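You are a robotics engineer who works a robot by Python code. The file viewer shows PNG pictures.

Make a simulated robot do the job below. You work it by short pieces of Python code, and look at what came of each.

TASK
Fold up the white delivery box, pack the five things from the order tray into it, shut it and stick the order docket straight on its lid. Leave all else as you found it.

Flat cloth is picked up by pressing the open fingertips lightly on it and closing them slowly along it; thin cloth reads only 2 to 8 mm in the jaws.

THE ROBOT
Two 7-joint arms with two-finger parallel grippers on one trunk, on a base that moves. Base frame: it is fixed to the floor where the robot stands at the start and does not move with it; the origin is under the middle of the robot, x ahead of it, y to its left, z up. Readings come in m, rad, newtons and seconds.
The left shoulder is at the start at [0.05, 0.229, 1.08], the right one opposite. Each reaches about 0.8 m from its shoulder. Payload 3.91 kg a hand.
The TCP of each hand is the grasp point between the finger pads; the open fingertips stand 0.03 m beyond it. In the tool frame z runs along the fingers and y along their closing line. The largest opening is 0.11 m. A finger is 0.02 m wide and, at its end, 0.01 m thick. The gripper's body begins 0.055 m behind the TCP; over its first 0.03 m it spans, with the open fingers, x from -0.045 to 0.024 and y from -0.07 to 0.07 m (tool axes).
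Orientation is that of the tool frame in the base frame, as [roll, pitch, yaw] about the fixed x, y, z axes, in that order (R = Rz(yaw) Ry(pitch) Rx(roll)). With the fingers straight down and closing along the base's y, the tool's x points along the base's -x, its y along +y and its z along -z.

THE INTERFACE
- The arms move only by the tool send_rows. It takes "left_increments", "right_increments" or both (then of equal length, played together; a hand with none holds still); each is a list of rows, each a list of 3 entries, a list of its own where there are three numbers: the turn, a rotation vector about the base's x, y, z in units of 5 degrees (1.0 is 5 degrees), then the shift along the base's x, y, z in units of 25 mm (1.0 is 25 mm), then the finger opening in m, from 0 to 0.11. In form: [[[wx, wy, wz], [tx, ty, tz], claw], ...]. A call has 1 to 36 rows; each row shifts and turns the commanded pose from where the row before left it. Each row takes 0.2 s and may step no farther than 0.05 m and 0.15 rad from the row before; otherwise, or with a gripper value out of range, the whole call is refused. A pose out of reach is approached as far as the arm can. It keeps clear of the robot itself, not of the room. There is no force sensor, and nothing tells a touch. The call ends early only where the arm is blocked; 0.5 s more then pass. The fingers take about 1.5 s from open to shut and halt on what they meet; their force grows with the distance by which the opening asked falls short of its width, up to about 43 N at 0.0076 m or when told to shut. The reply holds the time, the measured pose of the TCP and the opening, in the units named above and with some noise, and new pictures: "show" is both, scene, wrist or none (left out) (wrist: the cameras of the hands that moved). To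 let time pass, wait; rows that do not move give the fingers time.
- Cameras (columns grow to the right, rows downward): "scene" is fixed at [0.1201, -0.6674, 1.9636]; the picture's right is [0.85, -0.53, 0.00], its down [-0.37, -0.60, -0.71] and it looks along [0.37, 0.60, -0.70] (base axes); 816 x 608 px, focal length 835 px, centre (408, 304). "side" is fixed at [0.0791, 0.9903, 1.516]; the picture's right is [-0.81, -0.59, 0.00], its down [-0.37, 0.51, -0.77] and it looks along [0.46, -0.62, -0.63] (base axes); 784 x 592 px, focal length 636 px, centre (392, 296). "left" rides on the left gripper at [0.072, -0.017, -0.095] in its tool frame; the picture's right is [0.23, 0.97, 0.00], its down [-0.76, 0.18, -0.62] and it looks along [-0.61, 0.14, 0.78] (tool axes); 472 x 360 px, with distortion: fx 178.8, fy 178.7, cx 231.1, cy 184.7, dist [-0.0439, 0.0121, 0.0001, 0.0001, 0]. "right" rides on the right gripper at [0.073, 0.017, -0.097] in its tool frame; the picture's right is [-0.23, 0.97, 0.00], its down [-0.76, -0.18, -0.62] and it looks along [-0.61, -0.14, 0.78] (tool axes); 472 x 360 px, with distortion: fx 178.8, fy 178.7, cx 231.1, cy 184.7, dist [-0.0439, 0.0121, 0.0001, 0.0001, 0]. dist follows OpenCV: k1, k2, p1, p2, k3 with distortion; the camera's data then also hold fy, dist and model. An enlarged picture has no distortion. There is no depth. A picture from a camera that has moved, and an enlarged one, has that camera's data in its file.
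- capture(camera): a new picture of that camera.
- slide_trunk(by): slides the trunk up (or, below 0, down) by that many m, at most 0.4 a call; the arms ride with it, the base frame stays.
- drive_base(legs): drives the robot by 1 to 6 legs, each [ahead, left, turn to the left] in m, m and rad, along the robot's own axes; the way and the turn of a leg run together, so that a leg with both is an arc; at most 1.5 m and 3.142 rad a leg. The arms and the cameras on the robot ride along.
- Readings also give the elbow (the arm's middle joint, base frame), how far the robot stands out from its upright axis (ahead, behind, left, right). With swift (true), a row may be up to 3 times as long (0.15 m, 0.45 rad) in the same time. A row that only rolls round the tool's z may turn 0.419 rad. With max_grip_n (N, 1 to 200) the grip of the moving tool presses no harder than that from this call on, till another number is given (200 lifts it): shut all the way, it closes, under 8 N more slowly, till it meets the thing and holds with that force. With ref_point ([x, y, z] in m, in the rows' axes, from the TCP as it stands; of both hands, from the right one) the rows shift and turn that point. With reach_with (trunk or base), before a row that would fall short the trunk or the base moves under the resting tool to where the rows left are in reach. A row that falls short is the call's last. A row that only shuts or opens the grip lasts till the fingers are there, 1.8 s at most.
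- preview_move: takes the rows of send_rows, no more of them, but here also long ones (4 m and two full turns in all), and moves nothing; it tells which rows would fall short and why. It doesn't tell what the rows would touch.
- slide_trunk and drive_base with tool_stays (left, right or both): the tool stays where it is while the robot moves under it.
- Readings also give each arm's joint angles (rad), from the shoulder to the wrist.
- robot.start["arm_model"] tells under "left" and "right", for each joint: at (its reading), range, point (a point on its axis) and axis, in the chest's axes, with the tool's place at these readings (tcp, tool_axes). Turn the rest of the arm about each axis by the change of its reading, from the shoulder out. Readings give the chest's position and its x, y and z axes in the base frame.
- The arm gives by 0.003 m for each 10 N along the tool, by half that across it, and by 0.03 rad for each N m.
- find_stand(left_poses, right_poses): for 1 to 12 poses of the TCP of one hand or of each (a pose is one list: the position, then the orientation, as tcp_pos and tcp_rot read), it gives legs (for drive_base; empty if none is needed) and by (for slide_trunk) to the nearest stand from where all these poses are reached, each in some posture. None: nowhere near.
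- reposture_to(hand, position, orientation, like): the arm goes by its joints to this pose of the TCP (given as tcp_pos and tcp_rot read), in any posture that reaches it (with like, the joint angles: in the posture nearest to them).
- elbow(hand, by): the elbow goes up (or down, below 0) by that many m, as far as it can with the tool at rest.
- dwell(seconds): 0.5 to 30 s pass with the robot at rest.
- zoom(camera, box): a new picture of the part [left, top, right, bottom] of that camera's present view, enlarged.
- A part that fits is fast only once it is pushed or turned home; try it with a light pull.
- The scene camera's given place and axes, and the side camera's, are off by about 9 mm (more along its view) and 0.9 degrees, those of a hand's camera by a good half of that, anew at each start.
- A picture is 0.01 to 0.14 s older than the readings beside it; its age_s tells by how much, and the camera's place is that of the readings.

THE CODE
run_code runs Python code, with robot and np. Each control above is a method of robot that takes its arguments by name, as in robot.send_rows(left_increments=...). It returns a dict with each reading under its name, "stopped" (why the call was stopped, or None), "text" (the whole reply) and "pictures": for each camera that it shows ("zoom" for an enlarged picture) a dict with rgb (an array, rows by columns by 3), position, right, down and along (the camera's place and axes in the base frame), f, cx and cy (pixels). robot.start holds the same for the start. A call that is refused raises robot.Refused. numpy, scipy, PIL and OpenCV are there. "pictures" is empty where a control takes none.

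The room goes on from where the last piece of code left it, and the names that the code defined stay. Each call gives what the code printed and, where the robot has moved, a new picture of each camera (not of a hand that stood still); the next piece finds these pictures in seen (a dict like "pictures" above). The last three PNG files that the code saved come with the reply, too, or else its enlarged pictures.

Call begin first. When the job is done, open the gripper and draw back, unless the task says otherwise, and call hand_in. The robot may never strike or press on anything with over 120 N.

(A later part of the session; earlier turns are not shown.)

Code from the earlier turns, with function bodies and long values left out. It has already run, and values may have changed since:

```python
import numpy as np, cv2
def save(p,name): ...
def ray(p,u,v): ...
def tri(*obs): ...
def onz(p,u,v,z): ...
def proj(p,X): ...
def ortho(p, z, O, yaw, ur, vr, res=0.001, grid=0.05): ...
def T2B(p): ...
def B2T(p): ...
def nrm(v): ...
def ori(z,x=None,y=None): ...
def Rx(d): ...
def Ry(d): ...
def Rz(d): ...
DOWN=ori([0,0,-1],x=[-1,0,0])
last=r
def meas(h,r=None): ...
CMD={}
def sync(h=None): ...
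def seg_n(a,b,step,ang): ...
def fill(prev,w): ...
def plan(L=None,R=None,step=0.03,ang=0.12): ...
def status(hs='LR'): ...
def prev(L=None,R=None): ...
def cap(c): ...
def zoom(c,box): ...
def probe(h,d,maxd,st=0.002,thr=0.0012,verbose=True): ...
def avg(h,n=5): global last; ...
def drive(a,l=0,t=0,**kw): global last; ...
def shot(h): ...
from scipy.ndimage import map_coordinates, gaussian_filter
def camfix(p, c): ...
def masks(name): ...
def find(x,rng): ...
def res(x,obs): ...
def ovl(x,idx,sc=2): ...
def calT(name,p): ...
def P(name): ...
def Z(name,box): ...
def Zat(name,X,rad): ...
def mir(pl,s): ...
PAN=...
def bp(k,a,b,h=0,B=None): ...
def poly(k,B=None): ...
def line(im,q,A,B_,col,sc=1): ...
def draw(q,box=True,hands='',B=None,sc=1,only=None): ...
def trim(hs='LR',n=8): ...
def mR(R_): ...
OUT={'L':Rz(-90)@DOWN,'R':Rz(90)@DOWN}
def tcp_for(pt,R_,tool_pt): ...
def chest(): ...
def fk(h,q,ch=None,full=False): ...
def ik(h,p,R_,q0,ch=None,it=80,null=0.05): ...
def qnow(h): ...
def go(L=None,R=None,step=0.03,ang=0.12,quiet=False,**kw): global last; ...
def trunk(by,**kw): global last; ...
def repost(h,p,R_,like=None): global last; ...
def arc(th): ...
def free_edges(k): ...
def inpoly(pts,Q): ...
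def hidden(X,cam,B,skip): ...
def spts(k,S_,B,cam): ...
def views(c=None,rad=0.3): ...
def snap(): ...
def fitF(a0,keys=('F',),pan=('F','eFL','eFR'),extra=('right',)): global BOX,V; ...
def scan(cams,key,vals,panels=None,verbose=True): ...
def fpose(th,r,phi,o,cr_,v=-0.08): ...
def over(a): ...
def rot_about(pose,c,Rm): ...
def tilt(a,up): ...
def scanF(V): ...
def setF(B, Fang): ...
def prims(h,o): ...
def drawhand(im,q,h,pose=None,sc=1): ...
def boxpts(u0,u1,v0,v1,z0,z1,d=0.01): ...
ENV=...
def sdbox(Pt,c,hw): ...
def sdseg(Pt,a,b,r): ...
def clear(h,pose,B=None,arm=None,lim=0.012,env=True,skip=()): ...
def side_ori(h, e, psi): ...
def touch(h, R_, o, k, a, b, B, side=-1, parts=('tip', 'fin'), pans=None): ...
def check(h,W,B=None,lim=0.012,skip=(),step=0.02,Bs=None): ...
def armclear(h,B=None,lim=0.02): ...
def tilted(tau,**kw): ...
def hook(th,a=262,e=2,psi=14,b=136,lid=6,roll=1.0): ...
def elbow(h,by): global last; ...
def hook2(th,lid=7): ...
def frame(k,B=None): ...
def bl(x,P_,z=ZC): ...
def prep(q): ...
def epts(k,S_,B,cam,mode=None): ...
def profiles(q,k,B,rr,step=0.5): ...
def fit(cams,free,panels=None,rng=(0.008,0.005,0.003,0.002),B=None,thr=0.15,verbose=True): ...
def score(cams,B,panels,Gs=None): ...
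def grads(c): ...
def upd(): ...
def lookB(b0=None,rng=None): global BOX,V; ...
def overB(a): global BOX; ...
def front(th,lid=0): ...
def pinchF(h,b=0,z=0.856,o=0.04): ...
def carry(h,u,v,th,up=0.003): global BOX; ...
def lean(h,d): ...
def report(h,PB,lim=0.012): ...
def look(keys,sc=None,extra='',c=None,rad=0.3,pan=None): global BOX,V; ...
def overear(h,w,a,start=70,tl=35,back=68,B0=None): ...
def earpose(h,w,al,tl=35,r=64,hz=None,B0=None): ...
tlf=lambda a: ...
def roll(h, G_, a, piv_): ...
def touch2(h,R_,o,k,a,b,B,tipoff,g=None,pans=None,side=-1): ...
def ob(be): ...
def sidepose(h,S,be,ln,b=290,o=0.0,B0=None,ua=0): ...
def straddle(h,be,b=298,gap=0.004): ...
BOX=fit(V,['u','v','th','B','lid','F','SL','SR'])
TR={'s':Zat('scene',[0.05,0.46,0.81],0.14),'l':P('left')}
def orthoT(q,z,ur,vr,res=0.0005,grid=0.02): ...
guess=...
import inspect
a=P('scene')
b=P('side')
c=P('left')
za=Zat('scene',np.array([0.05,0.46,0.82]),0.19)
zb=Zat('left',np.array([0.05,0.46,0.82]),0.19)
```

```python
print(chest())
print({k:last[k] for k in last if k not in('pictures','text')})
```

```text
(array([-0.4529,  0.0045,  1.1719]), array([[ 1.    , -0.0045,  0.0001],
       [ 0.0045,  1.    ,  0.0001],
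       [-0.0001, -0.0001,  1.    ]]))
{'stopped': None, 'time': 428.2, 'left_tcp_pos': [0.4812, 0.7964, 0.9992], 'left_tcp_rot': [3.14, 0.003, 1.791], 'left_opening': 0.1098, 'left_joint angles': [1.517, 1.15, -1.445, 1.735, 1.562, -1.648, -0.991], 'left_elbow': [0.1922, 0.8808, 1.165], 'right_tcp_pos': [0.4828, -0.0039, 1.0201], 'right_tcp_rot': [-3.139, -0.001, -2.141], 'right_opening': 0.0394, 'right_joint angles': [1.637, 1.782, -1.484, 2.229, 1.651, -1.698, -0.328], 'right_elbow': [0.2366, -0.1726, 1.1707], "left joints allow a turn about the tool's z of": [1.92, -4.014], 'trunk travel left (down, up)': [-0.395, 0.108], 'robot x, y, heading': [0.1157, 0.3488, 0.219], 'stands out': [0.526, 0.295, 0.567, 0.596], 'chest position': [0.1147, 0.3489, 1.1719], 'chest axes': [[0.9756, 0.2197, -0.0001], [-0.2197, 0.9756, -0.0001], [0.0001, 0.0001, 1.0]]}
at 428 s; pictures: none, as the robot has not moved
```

```python
c0,Rc=chest()
tests={'flake':(np.array([0.157,0.452,0.836]),OUT['L']),'chips':(np.array([0.065,0.495,0.836]),OUT['L']),'cakes':(np.array([-0.042,0.522,0.836]),DOWN),
 'pl_chips':(np.array([-0.018,-0.10,0.836]),OUT['L']),'pl_chips_hi':(np.array([-0.03,-0.10,0.96]),OUT['L']),'pl_flake':(np.array([-0.091,-0.02,0.836]),OUT['L']),'pl_flake_hi':(np.array([-0.091,-0.02,0.96]),OUT['L']),'pl_cakes':(np.array([-0.02,0.02,0.836]),DOWN),
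 'chipsD':(np.array([-0.018,-0.10,0.836]),DOWN)}
for du,dv,dz in ((0,0,0),(0,0.1,0),(0.02,0.1,-0.03),(0,0.15,-0.03)):
    print(du,dv,dz)
    ch=(c0+[du,dv,dz],Rc)
    for k,(p,R_) in tests.items():
        q,e,mg,pts=ik('L',p,R_,qnow('L'),ch)
        print('  ',k,'e %.4f mg %.2f'%(e,mg),np.round(q,2),'elbow',np.round(pts[3],3),'d %.3f'%np.linalg.norm(pts[5]-pts[1]))
```

```text
0 0 0
   flake e 0.0106 mg 0.01 [ 1.31  0.38 -1.51  0.04  1.6  -1.33 -1.92] elbow [-0.135  0.372  1.1  ] d 0.608
   chips e 0.0000 mg 0.73 [ 1.25  0.97 -1.53  0.99  1.55 -1.28 -1.56] elbow [-0.223  0.479  1.112] d 0.556
   cakes e 0.0000 mg 0.82 [ 1.2   1.34 -1.58  1.44  1.53 -1.19  0.1 ] elbow [-0.321  0.531  1.139] d 0.485
   pl_chips e 0.0000 mg 0.29 [ 1.25 -0.11 -1.63  1.17  1.28 -1.43 -0.26] elbow [-0.114  0.181  1.074] d 0.531
   pl_chips_hi e 0.0000 mg 0.33 [ 1.49 -0.07 -1.55  1.35  1.49 -1.58 -0.16] elbow [-0.097  0.193  1.148] d 0.502
   pl_flake e 0.0000 mg 0.55 [ 1.23  0.2  -1.68  1.72  1.21 -1.46 -0.02] elbow [-0.115  0.277  1.067] d 0.429
   pl_flake_hi e 0.0000 mg 0.42 [ 1.48  0.21 -1.55  1.83  1.49 -1.59  0.04] elbow [-0.098  0.281  1.145] d 0.404
   pl_cakes e 0.0000 mg 0.55 [ 1.21  0.28 -1.58  1.55  1.23 -1.46  1.29] elbow [-0.12   0.301  1.065] d 0.463
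   chipsD e 0.0000 mg 0.29 [ 1.22 -0.11 -1.58  1.17  1.23 -1.46  1.3 ] elbow [-0.117  0.181  1.065] d 0.531
0 0.1 0
   flake e 0.0000 mg 0.61 [ 1.3   0.51 -1.52  0.64  1.49 -1.33 -1.44] elbow [-0.134  0.469  1.098] d 0.592
   chips e 0.0000 mg 0.72 [ 1.26  0.93 -1.56  1.26  1.46 -1.29 -1.23] elbow [-0.213  0.571  1.111] d 0.517
   cakes e 0.0000 mg 0.79 [ 1.2   1.28 -1.58  1.7   1.41 -1.22  0.45] elbow [-0.304  0.625  1.132] d 0.433
   pl_chips e 0.0826 mg 0.00 [ 1.21 -0.4  -1.58  0.61  1.25 -1.41 -0.43] elbow [-0.144  0.195  1.074] d 0.594
   pl_chips_hi e 0.0293 mg 0.00 [ 1.51 -0.4  -1.57  0.85  1.51 -1.56 -0.28] elbow [-0.126  0.195  1.155] d 0.573
   pl_flake e 0.0000 mg 0.28 [ 1.21 -0.12 -1.65  1.39  1.22 -1.47 -0.03] elbow [-0.119  0.277  1.062] d 0.494
   pl_flake_hi e 0.0000 mg 0.29 [ 1.49 -0.11 -1.56  1.5   1.49 -1.59  0.04] elbow [-0.099  0.281  1.147] d 0.473
   pl_cakes e 0.0000 mg 0.36 [ 1.21 -0.04 -1.58  1.26  1.23 -1.47  1.31] elbow [-0.114  0.303  1.064] d 0.517
   chipsD e 0.0828 mg 0.00 [ 1.21 -0.4  -1.57  0.6   1.24 -1.42  1.14] elbow [-0.144  0.195  1.073] d 0.594
0.02 0.1 -0.03
   flake e 0.0000 mg 0.62 [ 1.34  0.65 -1.52  0.91  1.48 -1.39 -1.32] elbow [-0.133  0.507  1.083] d 0.566
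   chips e 0.0000 mg 0.66 [ 1.3   1.02 -1.54  1.41  1.46 -1.35 -1.18] elbow [-0.212  0.588  1.095] d 0.491
   cakes e 0.0000 mg 0.70 [ 1.25  1.36 -1.57  1.81  1.42 -1.28  0.47] elbow [-0.307  0.633  1.115] d 0.407
   pl_chips e 0.0406 mg 0.00 [ 1.27 -0.4  -1.58  0.79  1.29 -1.47 -0.31] elbow [-0.118  0.195  1.059] d 0.578
   pl_chips_hi e 0.0117 mg 0.00 [ 1.59 -0.4  -1.56  0.96  1.58 -1.58 -0.2 ] elbow [-0.106  0.195  1.147] d 0.560
   pl_flake e 0.0000 mg 0.29 [ 1.26 -0.11 -1.64  1.5   1.27 -1.52  0.06] elbow [-0.093  0.28   1.048] d 0.474
   pl_flake_hi e 0.0000 mg 0.29 [ 1.57 -0.11 -1.55  1.57  1.57 -1.6   0.11] elbow [-0.078  0.28   1.142] d 0.459
   pl_cakes e 0.0000 mg 0.39 [ 1.26 -0.01 -1.58  1.39  1.27 -1.52  1.4 ] elbow [-0.088  0.312  1.049] d 0.494
   chipsD e 0.0408 mg 0.00 [ 1.26 -0.4  -1.57  0.79  1.28 -1.48  1.26] elbow [-0.119  0.195  1.058] d 0.578
0 0.15 -0.03
   flake e 0.0000 mg 0.61 [ 1.35  0.51 -1.52  0.81  1.47 -1.39 -1.27] elbow [-0.131  0.519  1.081] d 0.577
   chips e 0.0000 mg 0.64 [ 1.31  0.9  -1.55  1.38  1.45 -1.37 -1.08] elbow [-0.203  0.615  1.09 ] d 0.496
   cakes e 0.0000 mg 0.69 [ 1.25  1.24 -1.56  1.83  1.39 -1.32  0.61] elbow [-0.291  0.671  1.105] d 0.404
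   pl_chips e 0.1300 mg 0.00 [ 1.28 -0.4  -1.57  0.33  1.31 -1.43 -0.5 ] elbow [-0.138  0.245  1.062] d 0.592
   pl_chips_hi e 0.1538 mg 0.00 [ 1.59 -0.4  -1.57  0.59  1.59 -1.58 -0.36] elbow [-0.126  0.245  1.148] d 0.596
   pl_flake e 0.0000 mg 0.11 [ 1.25 -0.29 -1.61  1.21  1.26 -1.52 -0.06] elbow [-0.127  0.278  1.048] d 0.524
   pl_flake_hi e 0.0000 mg 0.12 [ 1.58 -0.28 -1.55  1.29  1.58 -1.59 -0.  ] elbow [-0.111  0.28   1.145] d 0.511
   pl_cakes e 0.0000 mg 0.20 [ 1.28 -0.2  -1.57  1.1   1.29 -1.49  1.31] elbow [-0.117  0.303  1.055] d 0.542
   chipsD e 0.2314 mg 0.00 [ 1.28 -0.4  -1.57  0.63  1.29 -1.47  1.22] elbow [-0.138  0.245  1.061] d 0.608
at 428 s; pictures: none, as the robot has not moved
```

```python
drive(0.02,0.03)
trunk(-0.03)
status()
go(L=[(np.array([0.05,0.50,0.97]),OUT['L'],0.11)],R=[(np.array([-0.15,-0.42,1.02]),)])
trim('L',4)
T1=P('left'); 
go(L=[(np.array([-0.02,0.50,0.97]),DOWN,0.11)])
T2=P('left')
save(orthoT(T1,0.828,(-0.12,0.22),(0.32,0.60),res=0.0004),'a.png'); save(orthoT(T2,0.828,(-0.12,0.22),(0.32,0.60),res=0.0004),'b.png')
```

```text
base T [-0.435  0.033  0.   ] 0.0050000000000000044
chest [-0.4341  0.0347  1.1442]
L p [0.02   0.3929 0.9698] err mm [0. 0. 0.] deg [0. 0. 0.] open 0.1098 q [ 1.51  1.15 -1.44  1.73  1.56 -1.64 -0.99]
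R p [-0.1502 -0.3889  0.9903] err mm [0. 0. 0.] deg [0. 0. 0.] open 0.0394 q [ 1.63  1.78 -1.49  2.23  1.65 -1.69 -0.33]
L p [0.0503 0.4992 0.9689] err mm [ 0.3 -0.8 -1.1] deg [-0.2  0.3  0. ] open 0.1098 q [ 1.49  1.17 -1.41  1.38  1.53 -1.65 -1.36]
R p [-0.1517 -0.4201  1.0211] err mm [-1.7 -0.1  1.1] deg [0. 0. 0.] open 0.0394 q [ 1.66  1.8  -1.41  2.13  1.69 -1.79 -0.44]
trim L [ 0.9 -0.5 -1.3] [-0.11  0.08  0.01] sd [0.6 0.4 0.6]
L p [-0.0208  0.5008  0.9697] err mm [-0.8  0.8 -0.3] deg [-0.1  0.1  0.5] open 0.1098 q [ 1.4   1.39 -1.32  1.69  1.55 -1.66  0.3 ]
at 437 s; pictures: scene, right, left, side, a.png, b.png
```

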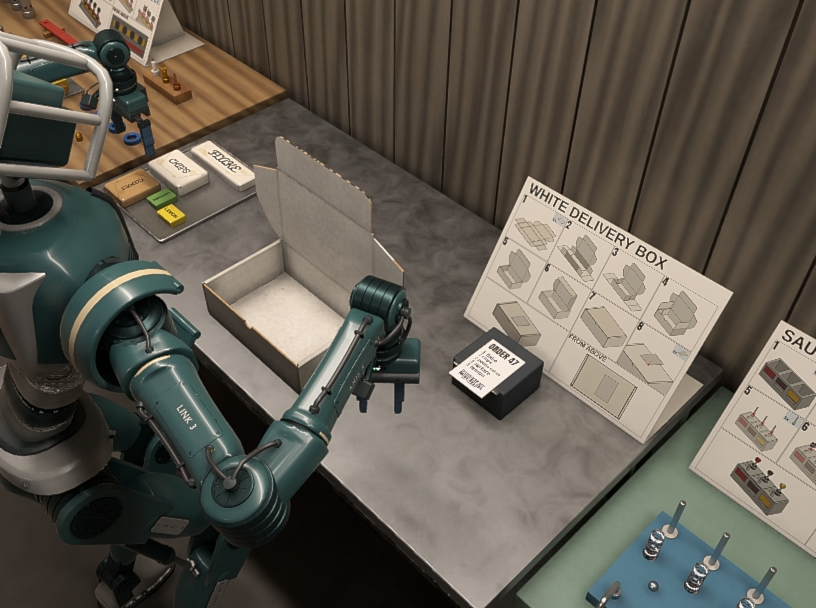

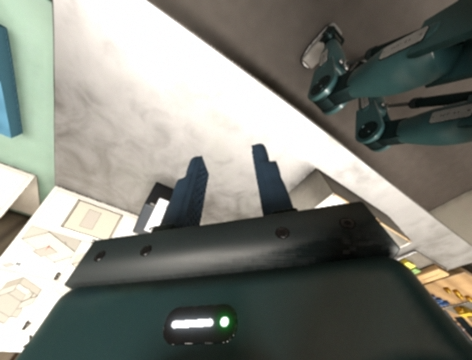

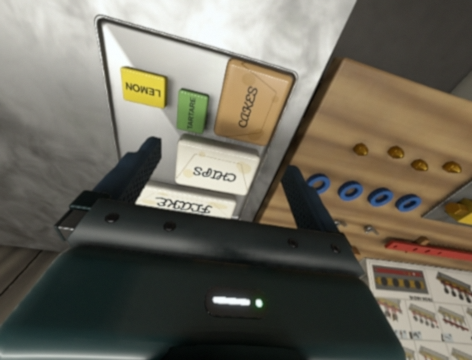

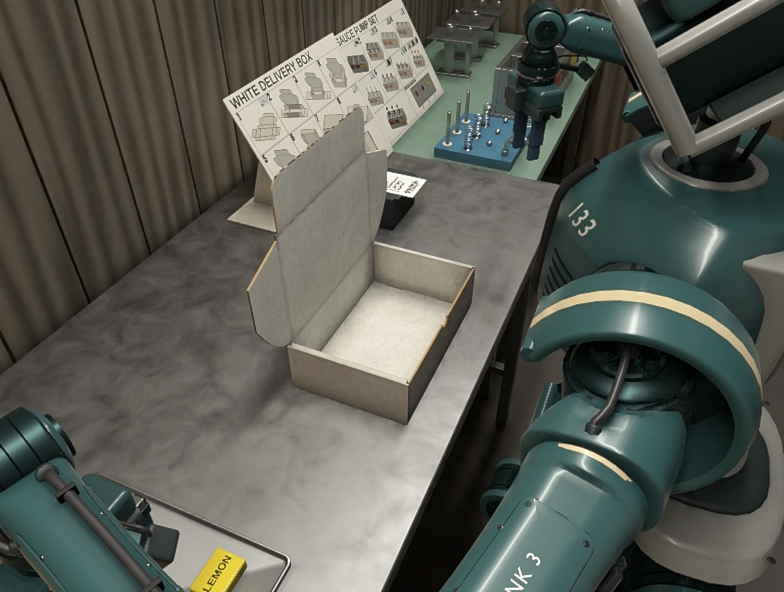

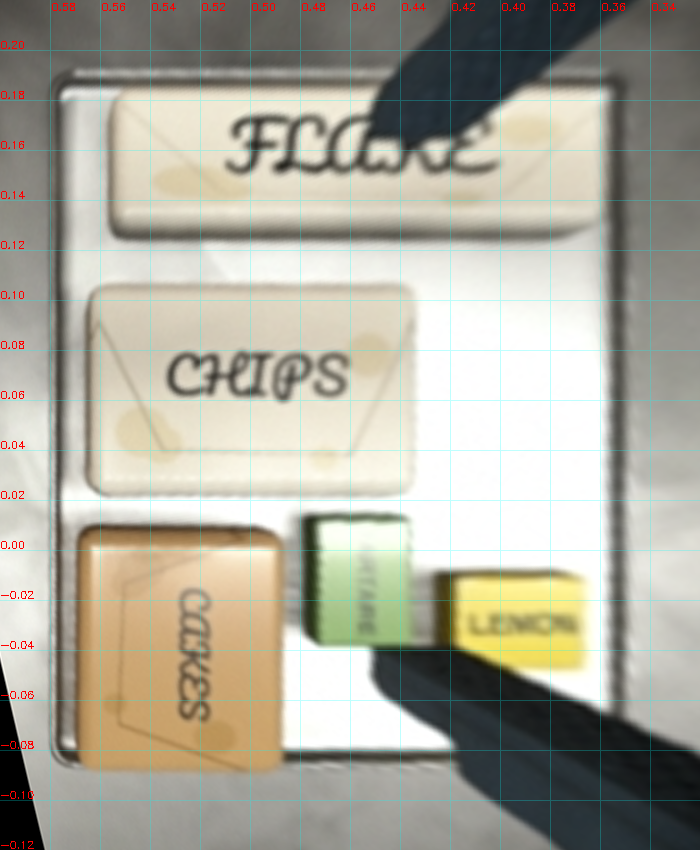

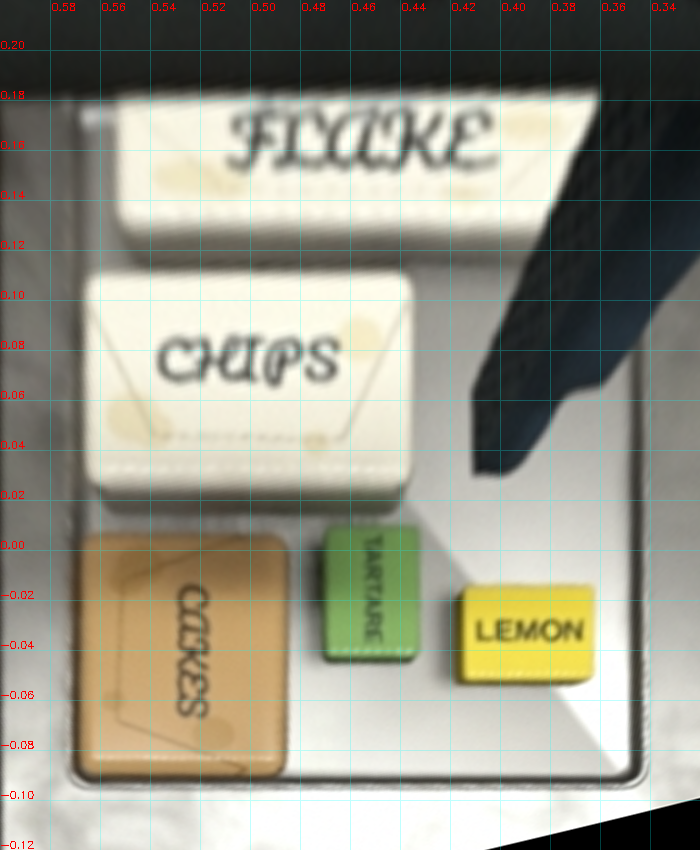

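```python
IT={'chips':[0.0632,0.500,0.082,0.126,0.036],'cakes':[-0.041,0.527,0.095,0.082,0.028],'flake':[0.158,0.458,0.054,0.195,0.028],'tartare':[-0.015,0.4515,0.054,0.039,0.02],'lemon':[-0.032,0.388,0.039,0.054,0.02]}
IZ={k:0.803 for k in IT}
def cub(k):
    u,v,du,dv,h=IT[k]; z0=IZ[k]
    a=np.linspace(-du/2,du/2,int(du/0.004)+2);b=np.linspace(-dv/2,dv/2,int(dv/0.004)+2);c=np.linspace(0,h,int(h/0.005)+2)
    G=np.array(np.meshgrid(a,b,c,indexing='ij')).reshape(3,-1).T
    m=(np.abs(np.abs(G[:,0])-du/2)<1e-9)|(np.abs(np.abs(G[:,1])-dv/2)<1e-9)|(np.abs(G[:,2]-h)<1e-9)
    return G[m]+[u,v,z0]
def setenv(skip=()):
    ENV.pop('items',None)
    for k in IT:
        ENV.pop(k,None)
        if k not in skip: ENV[k]=cub(k)
    e=[]
    for t in np.linspace(0,1,60):
        e+=[[-0.093+0.294*t,0.335,0.813],[-0.093+0.294*t,0.578,0.813],[-0.093,0.335+0.243*t,0.813],[0.201,0.335+0.243*t,0.813]]
    ENV['tray']=np.array(e)
def drawit(q,hands='',sc=1,box=False,keys=None):
    im=draw(q,box=box,hands=hands,sc=sc)
    for k in (keys or IT):
        u,v,du,dv,h=IT[k]
        for z in (IZ[k],IZ[k]+h):
            C=[np.array([u+a*du/2,v+b*dv/2,z]) for a,b in((-1,-1),(1,-1),(1,1),(-1,1))]
            for i in range(4): line(im,q,C[i],C[(i+1)%4],(0,120,255),sc)
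    return im
setenv()
g=np.array([0.0645,0.500,0.839])
W=[(np.array([0.0645,0.5,0.94]),OUT['L'],0.09),(g+[0,0,0.042],)]
check('L',W); print(clear('L',(g,OUT['L'],0.09)))
go(L=W); trim('L',6); go(L=[(g+[0,0,0.038],OUT['L'],0.09)])
za=Zat('scene',np.array([0.05,0.48,0.83]),0.12); save(drawit(za,'L'),'a.png')
zb=Zat('left',np.array([0.06,0.5,0.84]),0.09); save(drawit(zb,'L',2),'b.png')
```

```text
L ik err 0.0000 margin 0.36 q [ 1.3   1.1  -1.4   1.28  1.47 -1.46 -1.4 ] elbow [-0.233  0.532  1.105] {}
{'chips:tip': 2.7, 'chips:fin': 2.7, 'cakes:tip': 3.0, 'cakes:fin': 8.0, 'flake:tip': 11.5, 'flake:fin': 10.3, 'table:tip': 9.0}
L p [0.063  0.4982 0.883 ] err mm [-1.5 -1.8  2. ] deg [ 0.1 -0.4  0.1] open 0.0903 q [ 1.35  1.12 -1.47  1.31  1.5  -1.45 -1.38]
trim L [-1.7 -1.7  1. ] [ 0.06 -0.3   0.13] sd [1.  0.4 0.8]
L p [0.0636 0.4993 0.8768] err mm [-0.9 -0.7 -0.2] deg [0.4 0.1 0. ] open 0.0903 q [ 1.34  1.1  -1.47  1.28  1.49 -1.44 -1.39]
at 445 s; pictures: scene, left, side, a.png, b.png
```

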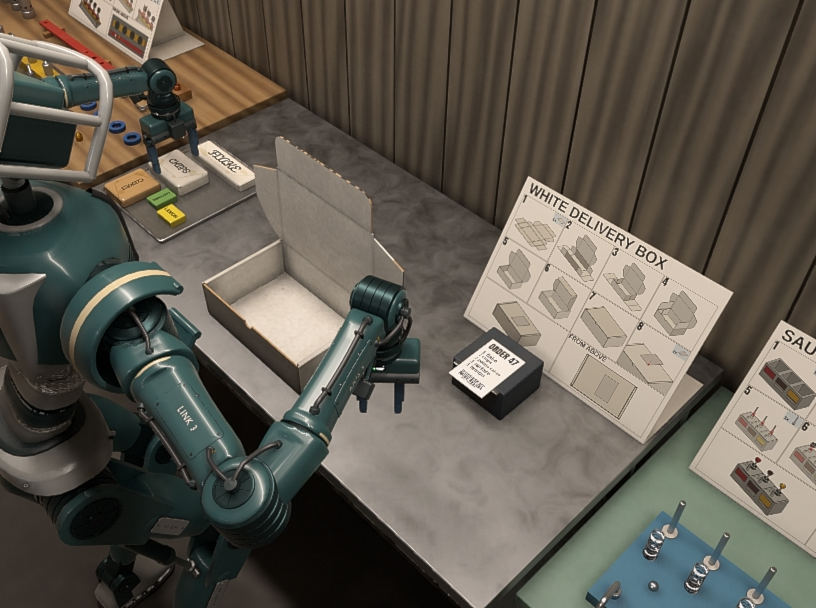

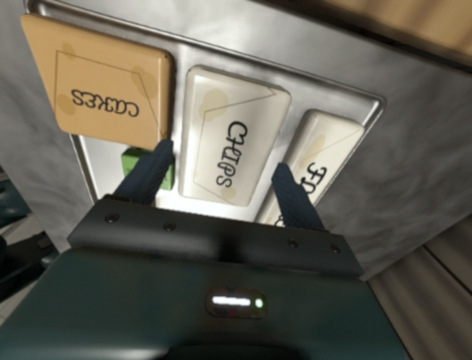

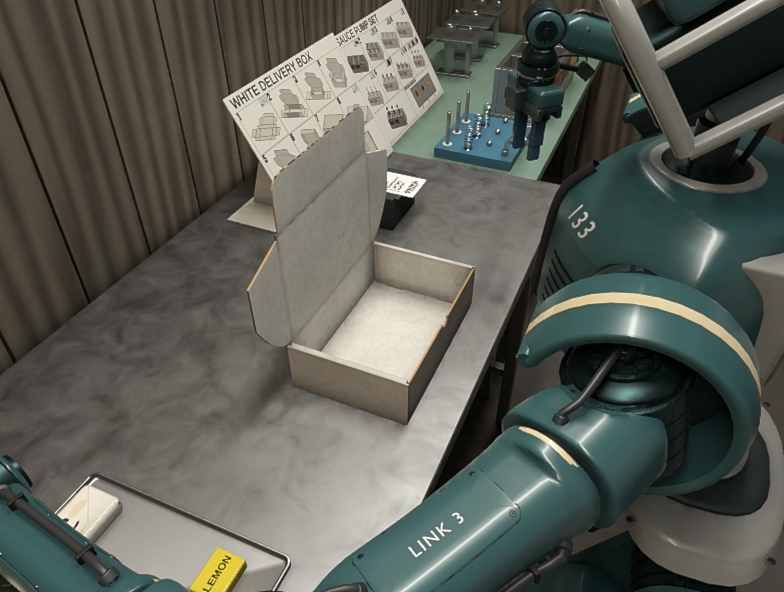

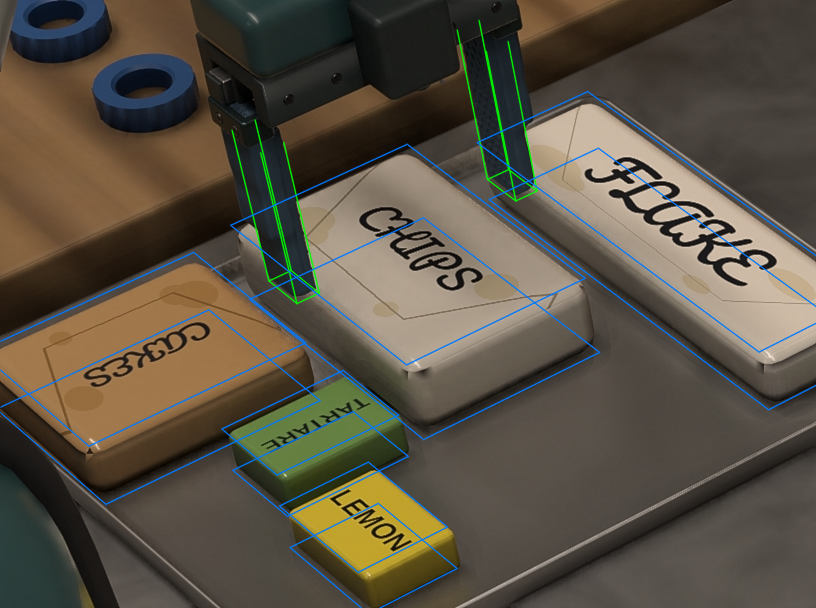

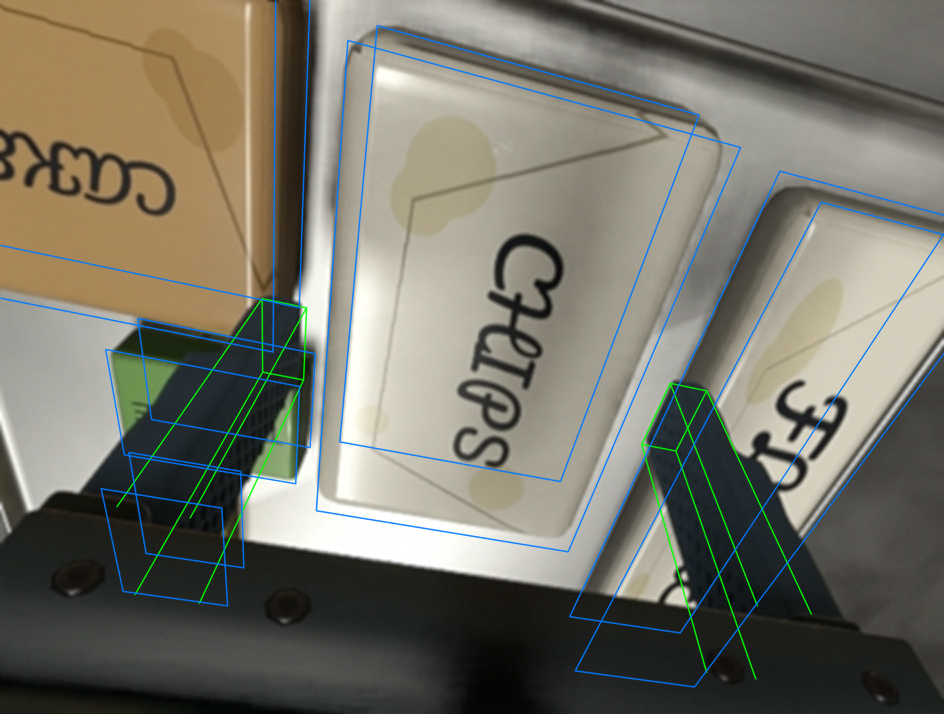

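```python
go(L=[(np.array([0.0648,0.5,0.858]),)],step=0.006)
go(L=[(np.array([0.0648,0.5,0.840]),)],step=0.006)
go(L=[(None,None,0.0)] if False else [(CMD['L'][0],None,0.06)],max_grip_n=20)
go(L=[(CMD['L'][0],None,0.06)])
go(L=[(np.array([0.0648,0.5,0.87]),)],step=0.008)
go(L=[(np.array([0.0648,0.5,0.96]),)],step=0.02)
za=Zat('scene',np.array([0.05,0.48,0.88]),0.15); save(za['rgb'],'a.png')
```

```text
L p [0.0648 0.5008 0.8577] err mm [ 0.   0.8 -0.3] deg [0.4 0.1 0. ] open 0.0903 q [ 1.34  1.09 -1.52  1.26  1.51 -1.39 -1.4 ]
L p [0.0643 0.5007 0.839 ] err mm [-0.5  0.7 -1. ] deg [0.4 0.1 0. ] open 0.0903 q [ 1.3   1.07 -1.52  1.24  1.5  -1.35 -1.4 ]
L p [0.0664 0.5016 0.8387] err mm [ 1.6  1.6 -1.3] deg [0.2 0.5 0.1] open 0.0851 q [ 1.3   1.07 -1.52  1.23  1.51 -1.35 -1.41]
L p [0.0666 0.5014 0.8387] err mm [ 1.8  1.4 -1.3] deg [0.2 0.5 0.1] open 0.0851 q [ 1.3   1.07 -1.52  1.23  1.51 -1.35 -1.41]
L p [0.0663 0.5007 0.8689] err mm [ 1.5  0.7 -1.1] deg [0.2 0.5 0.1] open 0.0851 q [ 1.34  1.09 -1.5   1.26  1.51 -1.43 -1.4 ]
L p [0.0671 0.5017 0.9604] err mm [2.3 1.7 0.4] deg [0.2 0.5 0.1] open 0.0851 q [ 1.52  1.11 -1.46  1.3   1.53 -1.63 -1.39]
at 451 s; pictures: scene, left, side, a.png
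```

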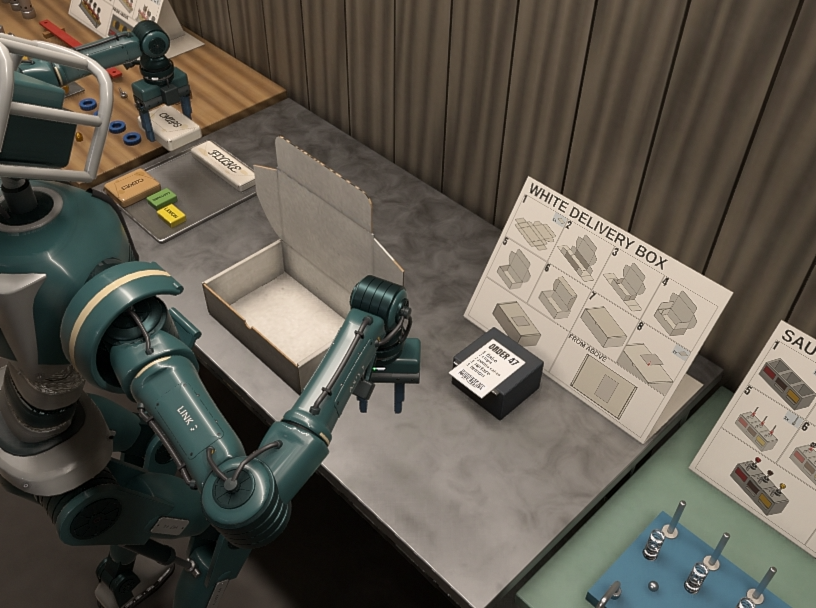

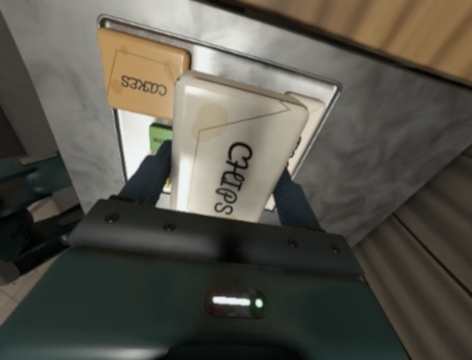

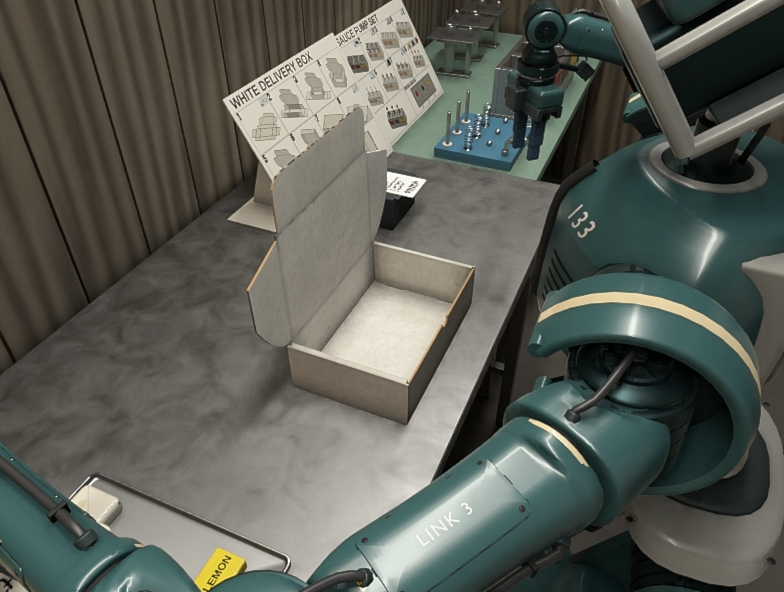

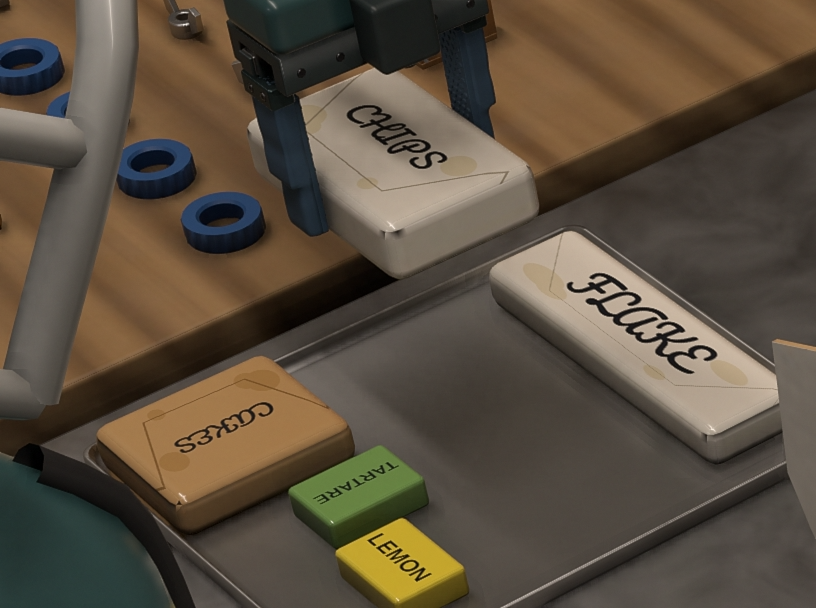

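```python
IT['chips'][2:4]=[0.086,0.130]; IT['cakes'][2:4]=[0.098,0.085]; IT['flake'][2:4]=[0.057,0.198]
setenv(skip=('chips',))
def bx(x,y,z): return np.array([BOX['u'],BOX['v'],0])+Rz(BOX['th'])@np.array([x,y,z])
W=[(np.array([-0.03,0.38,0.965]),),(np.array([-0.045,0.2,0.965]),),(bx(0.005,0.0495,0.965),),(bx(0.02,0.0495,0.93),)]
check('L',W,lim=0.03)
go(L=W,step=0.025); trim('L',6); go(L=[(bx(0.02,0.0495,0.928),OUT['L'])])
look(['u','v','th','F','B','lid'],extra='')
IT['chips'][:2]=meas('L')[0][:2]; IZ['chips']=meas('L')[0][2]-0.036
za=Zat('side',bx(0,0,0.88),0.2); save(drawit(za,'L',box=True,keys=['chips']),'a.png')
za=Zat('scene',bx(0,0,0.88),0.2); save(drawit(za,'L',box=True,keys=['chips']),'b.png')
q=P('left'); save(drawit(q,'L',2,box=True,keys=['chips']),'c.png')
```

```text
L ik err 0.0000 margin 0.37 q [ 1.52  0.15 -1.58  1.63  1.52 -1.56 -0.1 ] elbow [-0.076  0.293  1.124] {'lid:fin': 29.0, 'lid:mnt': 28.2, 'lid:rail': 23.6, 'lid:body': 23.2, 'tuck:wrist': 28.4}
L p [-0.0262 -0.0033  0.9298] err mm [ 0.9  0.3 -0.2] deg [-0.1  0.1  0.1] open 0.0851 q [ 1.48  0.16 -1.54  1.63  1.49 -1.59 -0.1 ]
trim L [ 0.7  0.7 -0.9] [-0.08  0.15  0.13] sd [0.8 1.2 1. ]
L p [-0.0273 -0.0026  0.9285] err mm [-0.2  1.   0.5] deg [-0.1  0.1  0.1] open 0.0851 q [ 1.48  0.15 -1.54  1.63  1.48 -1.59 -0.1 ]
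{'u': -0.0468, 'v': -0.0532, 'th': -0.1, 'F': 91.0, 'B': 89.2, 'lid': -1.1} med mm 0.25 {'F': 78, 'tuck': 107, 'wL': 3, 'SL': 7, 'IL': 20, 'eFR': 13, 'wR': 49, 'SR': 31, 'IR': 23, 'eFL': 7}
at 460 s; pictures: scene, left, side, a.png, b.png, c.png
```

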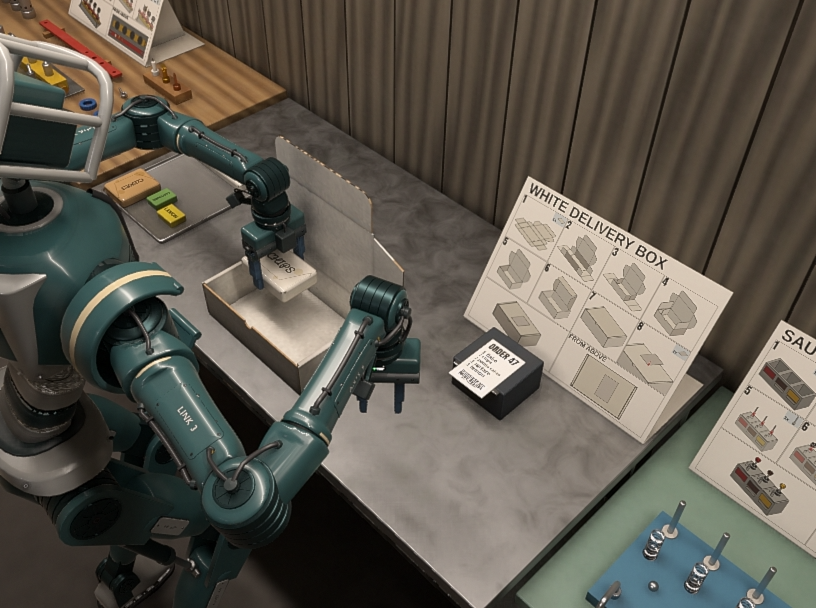

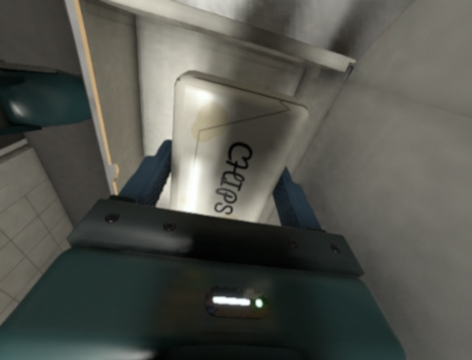

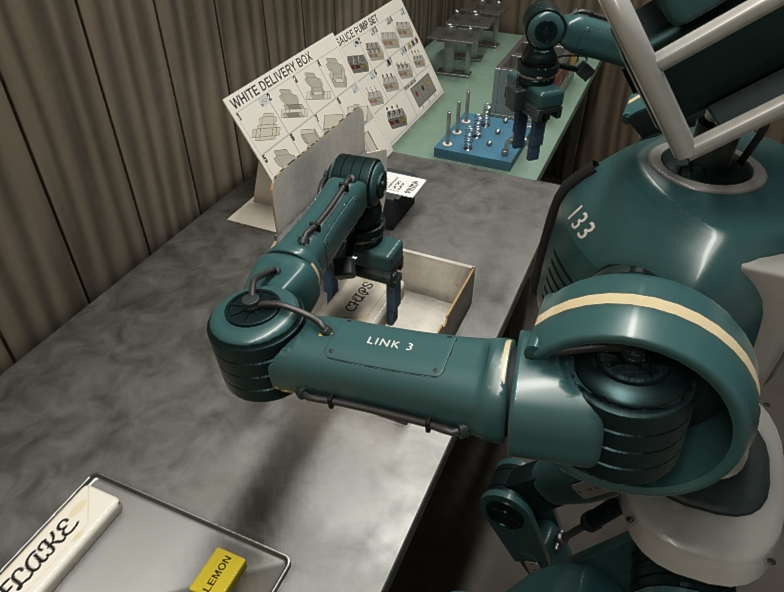

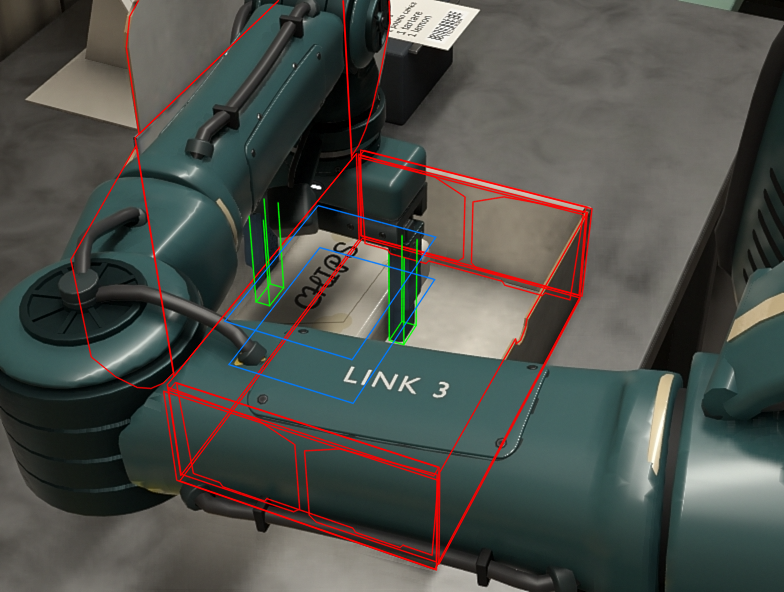

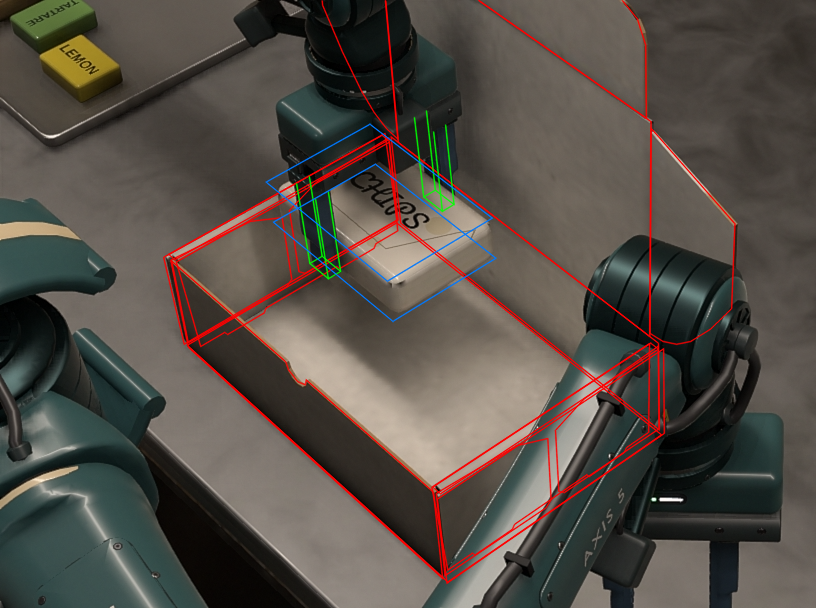

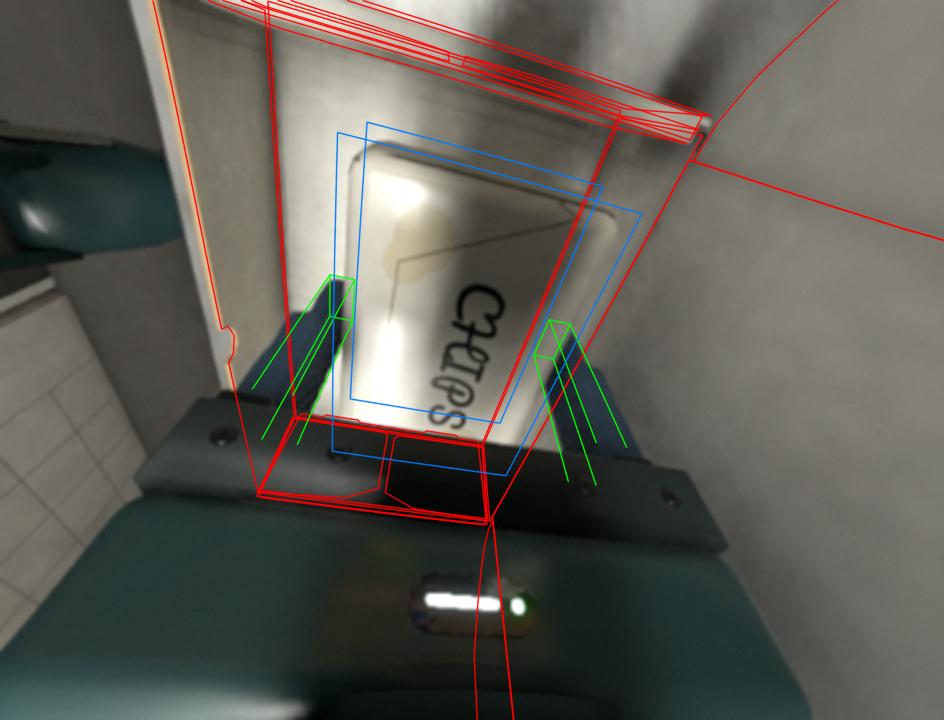

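```python
pz=0.8395
tgt=bx(0.0305,0.051,pz)
print(clear('L',(tgt,OUT['L'],0.089)))
go(L=[(bx(0.026,0.051,0.90),),(bx(0.0305,0.051,0.852),)],step=0.012)
go(L=[(tgt+[0,0,0.0005],)],step=0.004)
p=meas('L')[0]
go(L=[(tgt+[-0.0005,0,0.0005],None,0.090)]); go(L=[(CMD['L'][0],None,0.090)])
IT['chips'][:2]=[p[0],p[1]-0.001]; IZ['chips']=0.8035
go(L=[(bx(0.030,0.051,0.875),)],step=0.008)
go(L=[(bx(0.01,0.051,0.93),),(bx(-0.02,0.08,0.98),)],step=0.02)
setenv()
za=Zat('scene',bx(0,0,0.85),0.16); save(drawit(za,'',box=True,keys=['chips']),'b.png')
q=P('left'); save(drawit(q,'',2,box=True,keys=['chips']),'c.png')
```

```text
{'base:tip': 7.3, 'B:tip': 5.9, 'B:fin': 1.3, 'B:mnt': -0.1, 'lid:fin': 2.7, 'lid:mnt': -0.1, 'lid:rail': 9.7, 'lid:body': 9.3, 'table:tip': 9.5}
L p [-0.0141 -0.0039  0.8531] err mm [ 2.2 -1.6  1.1] deg [-0.1  0.1  0. ] open 0.0851 q [ 1.37  0.14 -1.64  1.54  1.38 -1.46 -0.16]
L p [-0.016  -0.0019  0.8406] err mm [0.2 0.4 0.6] deg [-0.   0.1  0.1] open 0.0851 q [ 1.35  0.14 -1.66  1.53  1.36 -1.45 -0.16]
L p [-0.016  -0.0021  0.8408] err mm [0.7 0.2 0.8] deg [-0.   0.1  0.1] open 0.0897 q [ 1.35  0.14 -1.66  1.53  1.36 -1.45 -0.16]
L p [-0.016  -0.0021  0.8408] err mm [0.7 0.2 0.8] deg [-0.   0.1  0.1] open 0.0897 q [ 1.35  0.14 -1.66  1.53  1.36 -1.45 -0.16]
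L p [-0.0168 -0.0028  0.8753] err mm [-0.1 -0.5  0.3] deg [-0.   0.1  0.1] open 0.0897 q [ 1.4   0.15 -1.61  1.56  1.4  -1.51 -0.15]
L p [-0.0663  0.0277  0.9811] err mm [0.4 0.9 1.1] deg [-0.1  0.1  0.1] open 0.0897 q [ 1.56  0.26 -1.46  1.86  1.59 -1.67  0.02]
at 467 s; pictures: scene, left, side, b.png, c.png
```

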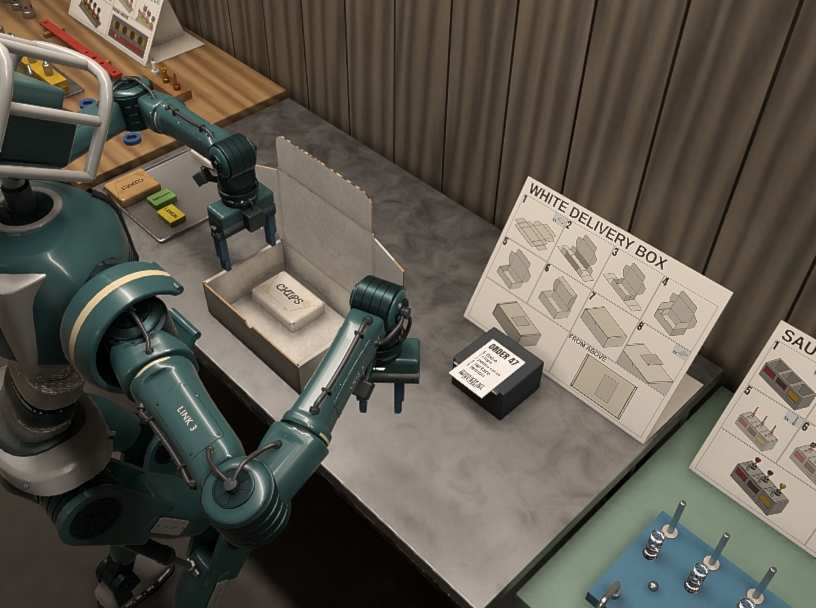

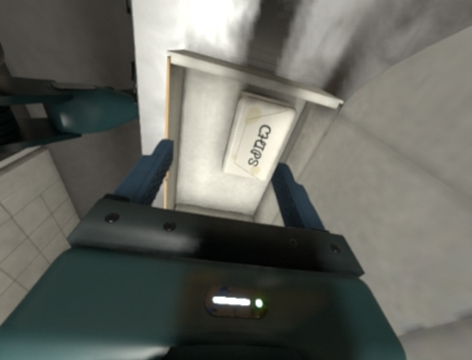

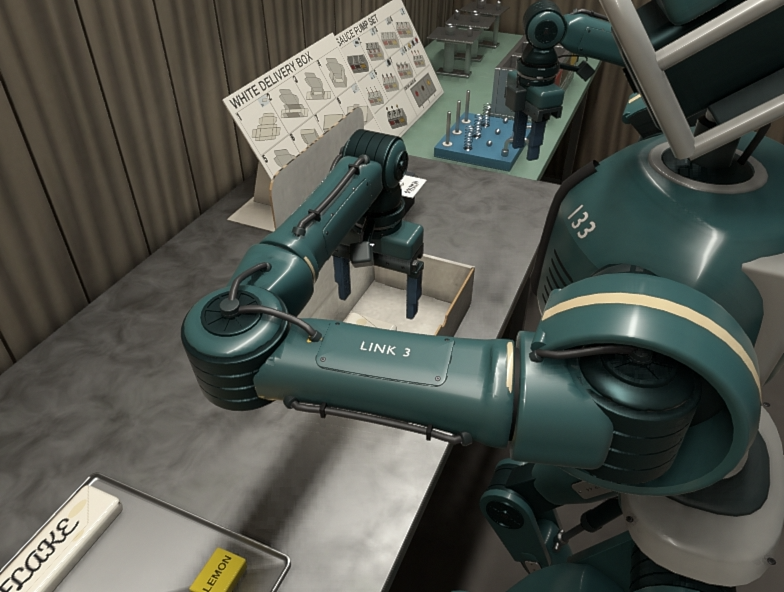

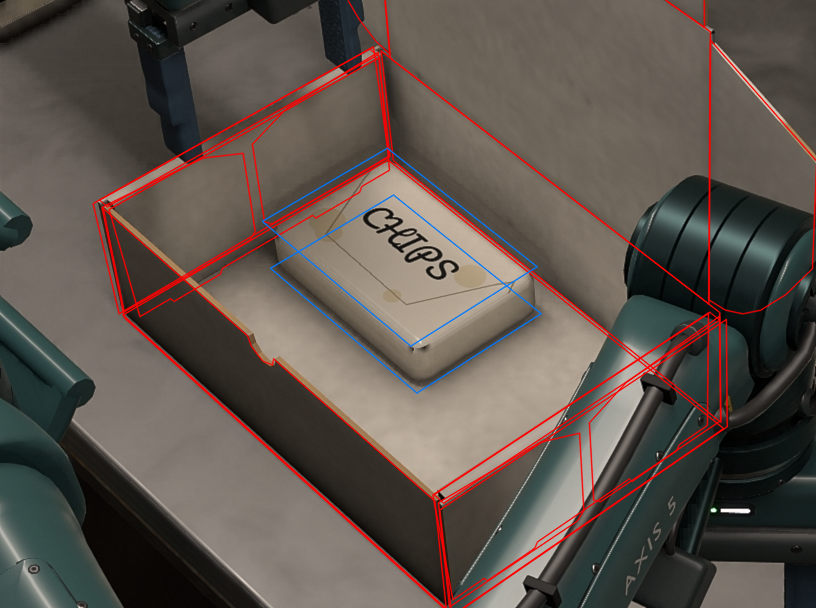

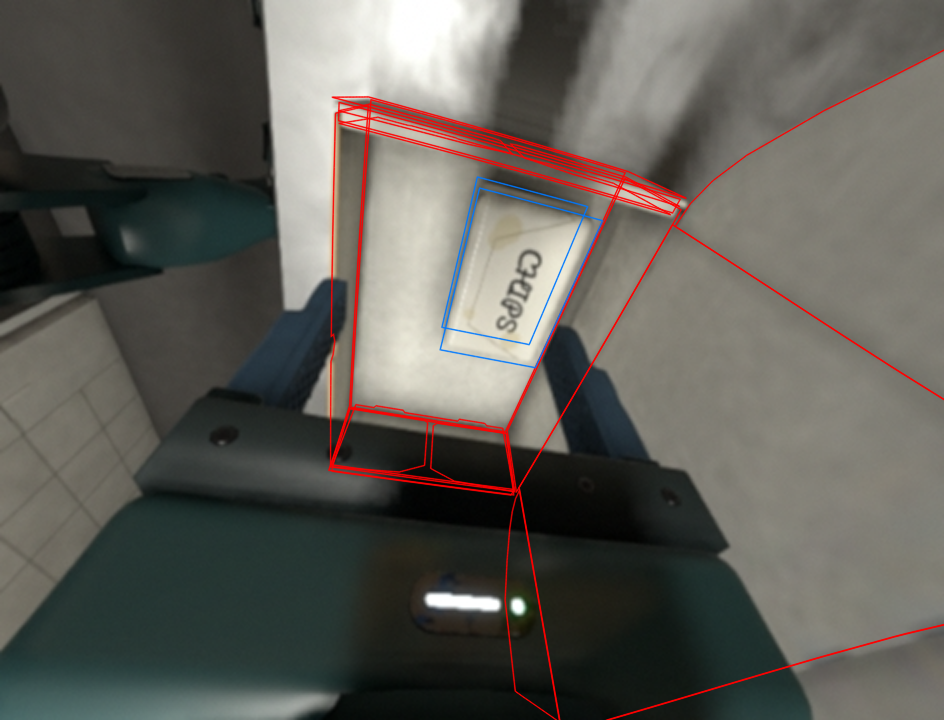

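```python
g=np.array([0.158,0.439,0.8455])
W=[(np.array([-0.05,0.3,0.97]),),(np.array([0.05,0.43,0.95]),None,0.068),(g+[0,0,0.075],),(g+[0,0,0.03],)]
check('L',W,lim=0.03); print(clear('L',(g,OUT['L'],0.066)))
go(L=W,max_grip_n=200); trim('L',6); go(L=[(g+[0,0,0.028],OUT['L'],0.068)])
za=Zat('scene',np.array([0.158,0.46,0.83]),0.10); save(drawit(za,'L'),'a.png')
zb=Zat('left',np.array([0.158,0.46,0.83]),0.09); save(drawit(zb,'L',2),'b.png')
zb=Zat('side',np.array([0.158,0.40,0.83]),0.09); save(drawit(zb,'L',1),'c.png')
```

```text
L ik err 0.0000 margin 0.34 q [ 1.42  0.71 -1.53  0.82  1.53 -1.45 -1.46] elbow [-0.14   0.451  1.104] {'flake:tip': 15.5}
{'tray:tip': 2.5, 'flake:tip': 4.5}
L p [0.1584 0.4391 0.8756] err mm [0.4 0.1 0.1] deg [-0.1 -0.  -0.2] open 0.0675 q [ 1.4   0.71 -1.48  0.83  1.49 -1.47 -1.47]
trim L [-0.2 -0.2  0.2] [-0.08 -0.05 -0.22] sd [0.6 0.5 1.1]
L p [0.1583 0.4381 0.8737] err mm [ 0.3 -0.9  0.2] deg [0.2 0.1 0.1] open 0.0675 q [ 1.39  0.7  -1.47  0.82  1.48 -1.47 -1.46]
at 476 s; pictures: scene, left, side, a.png, b.png, c.png
```

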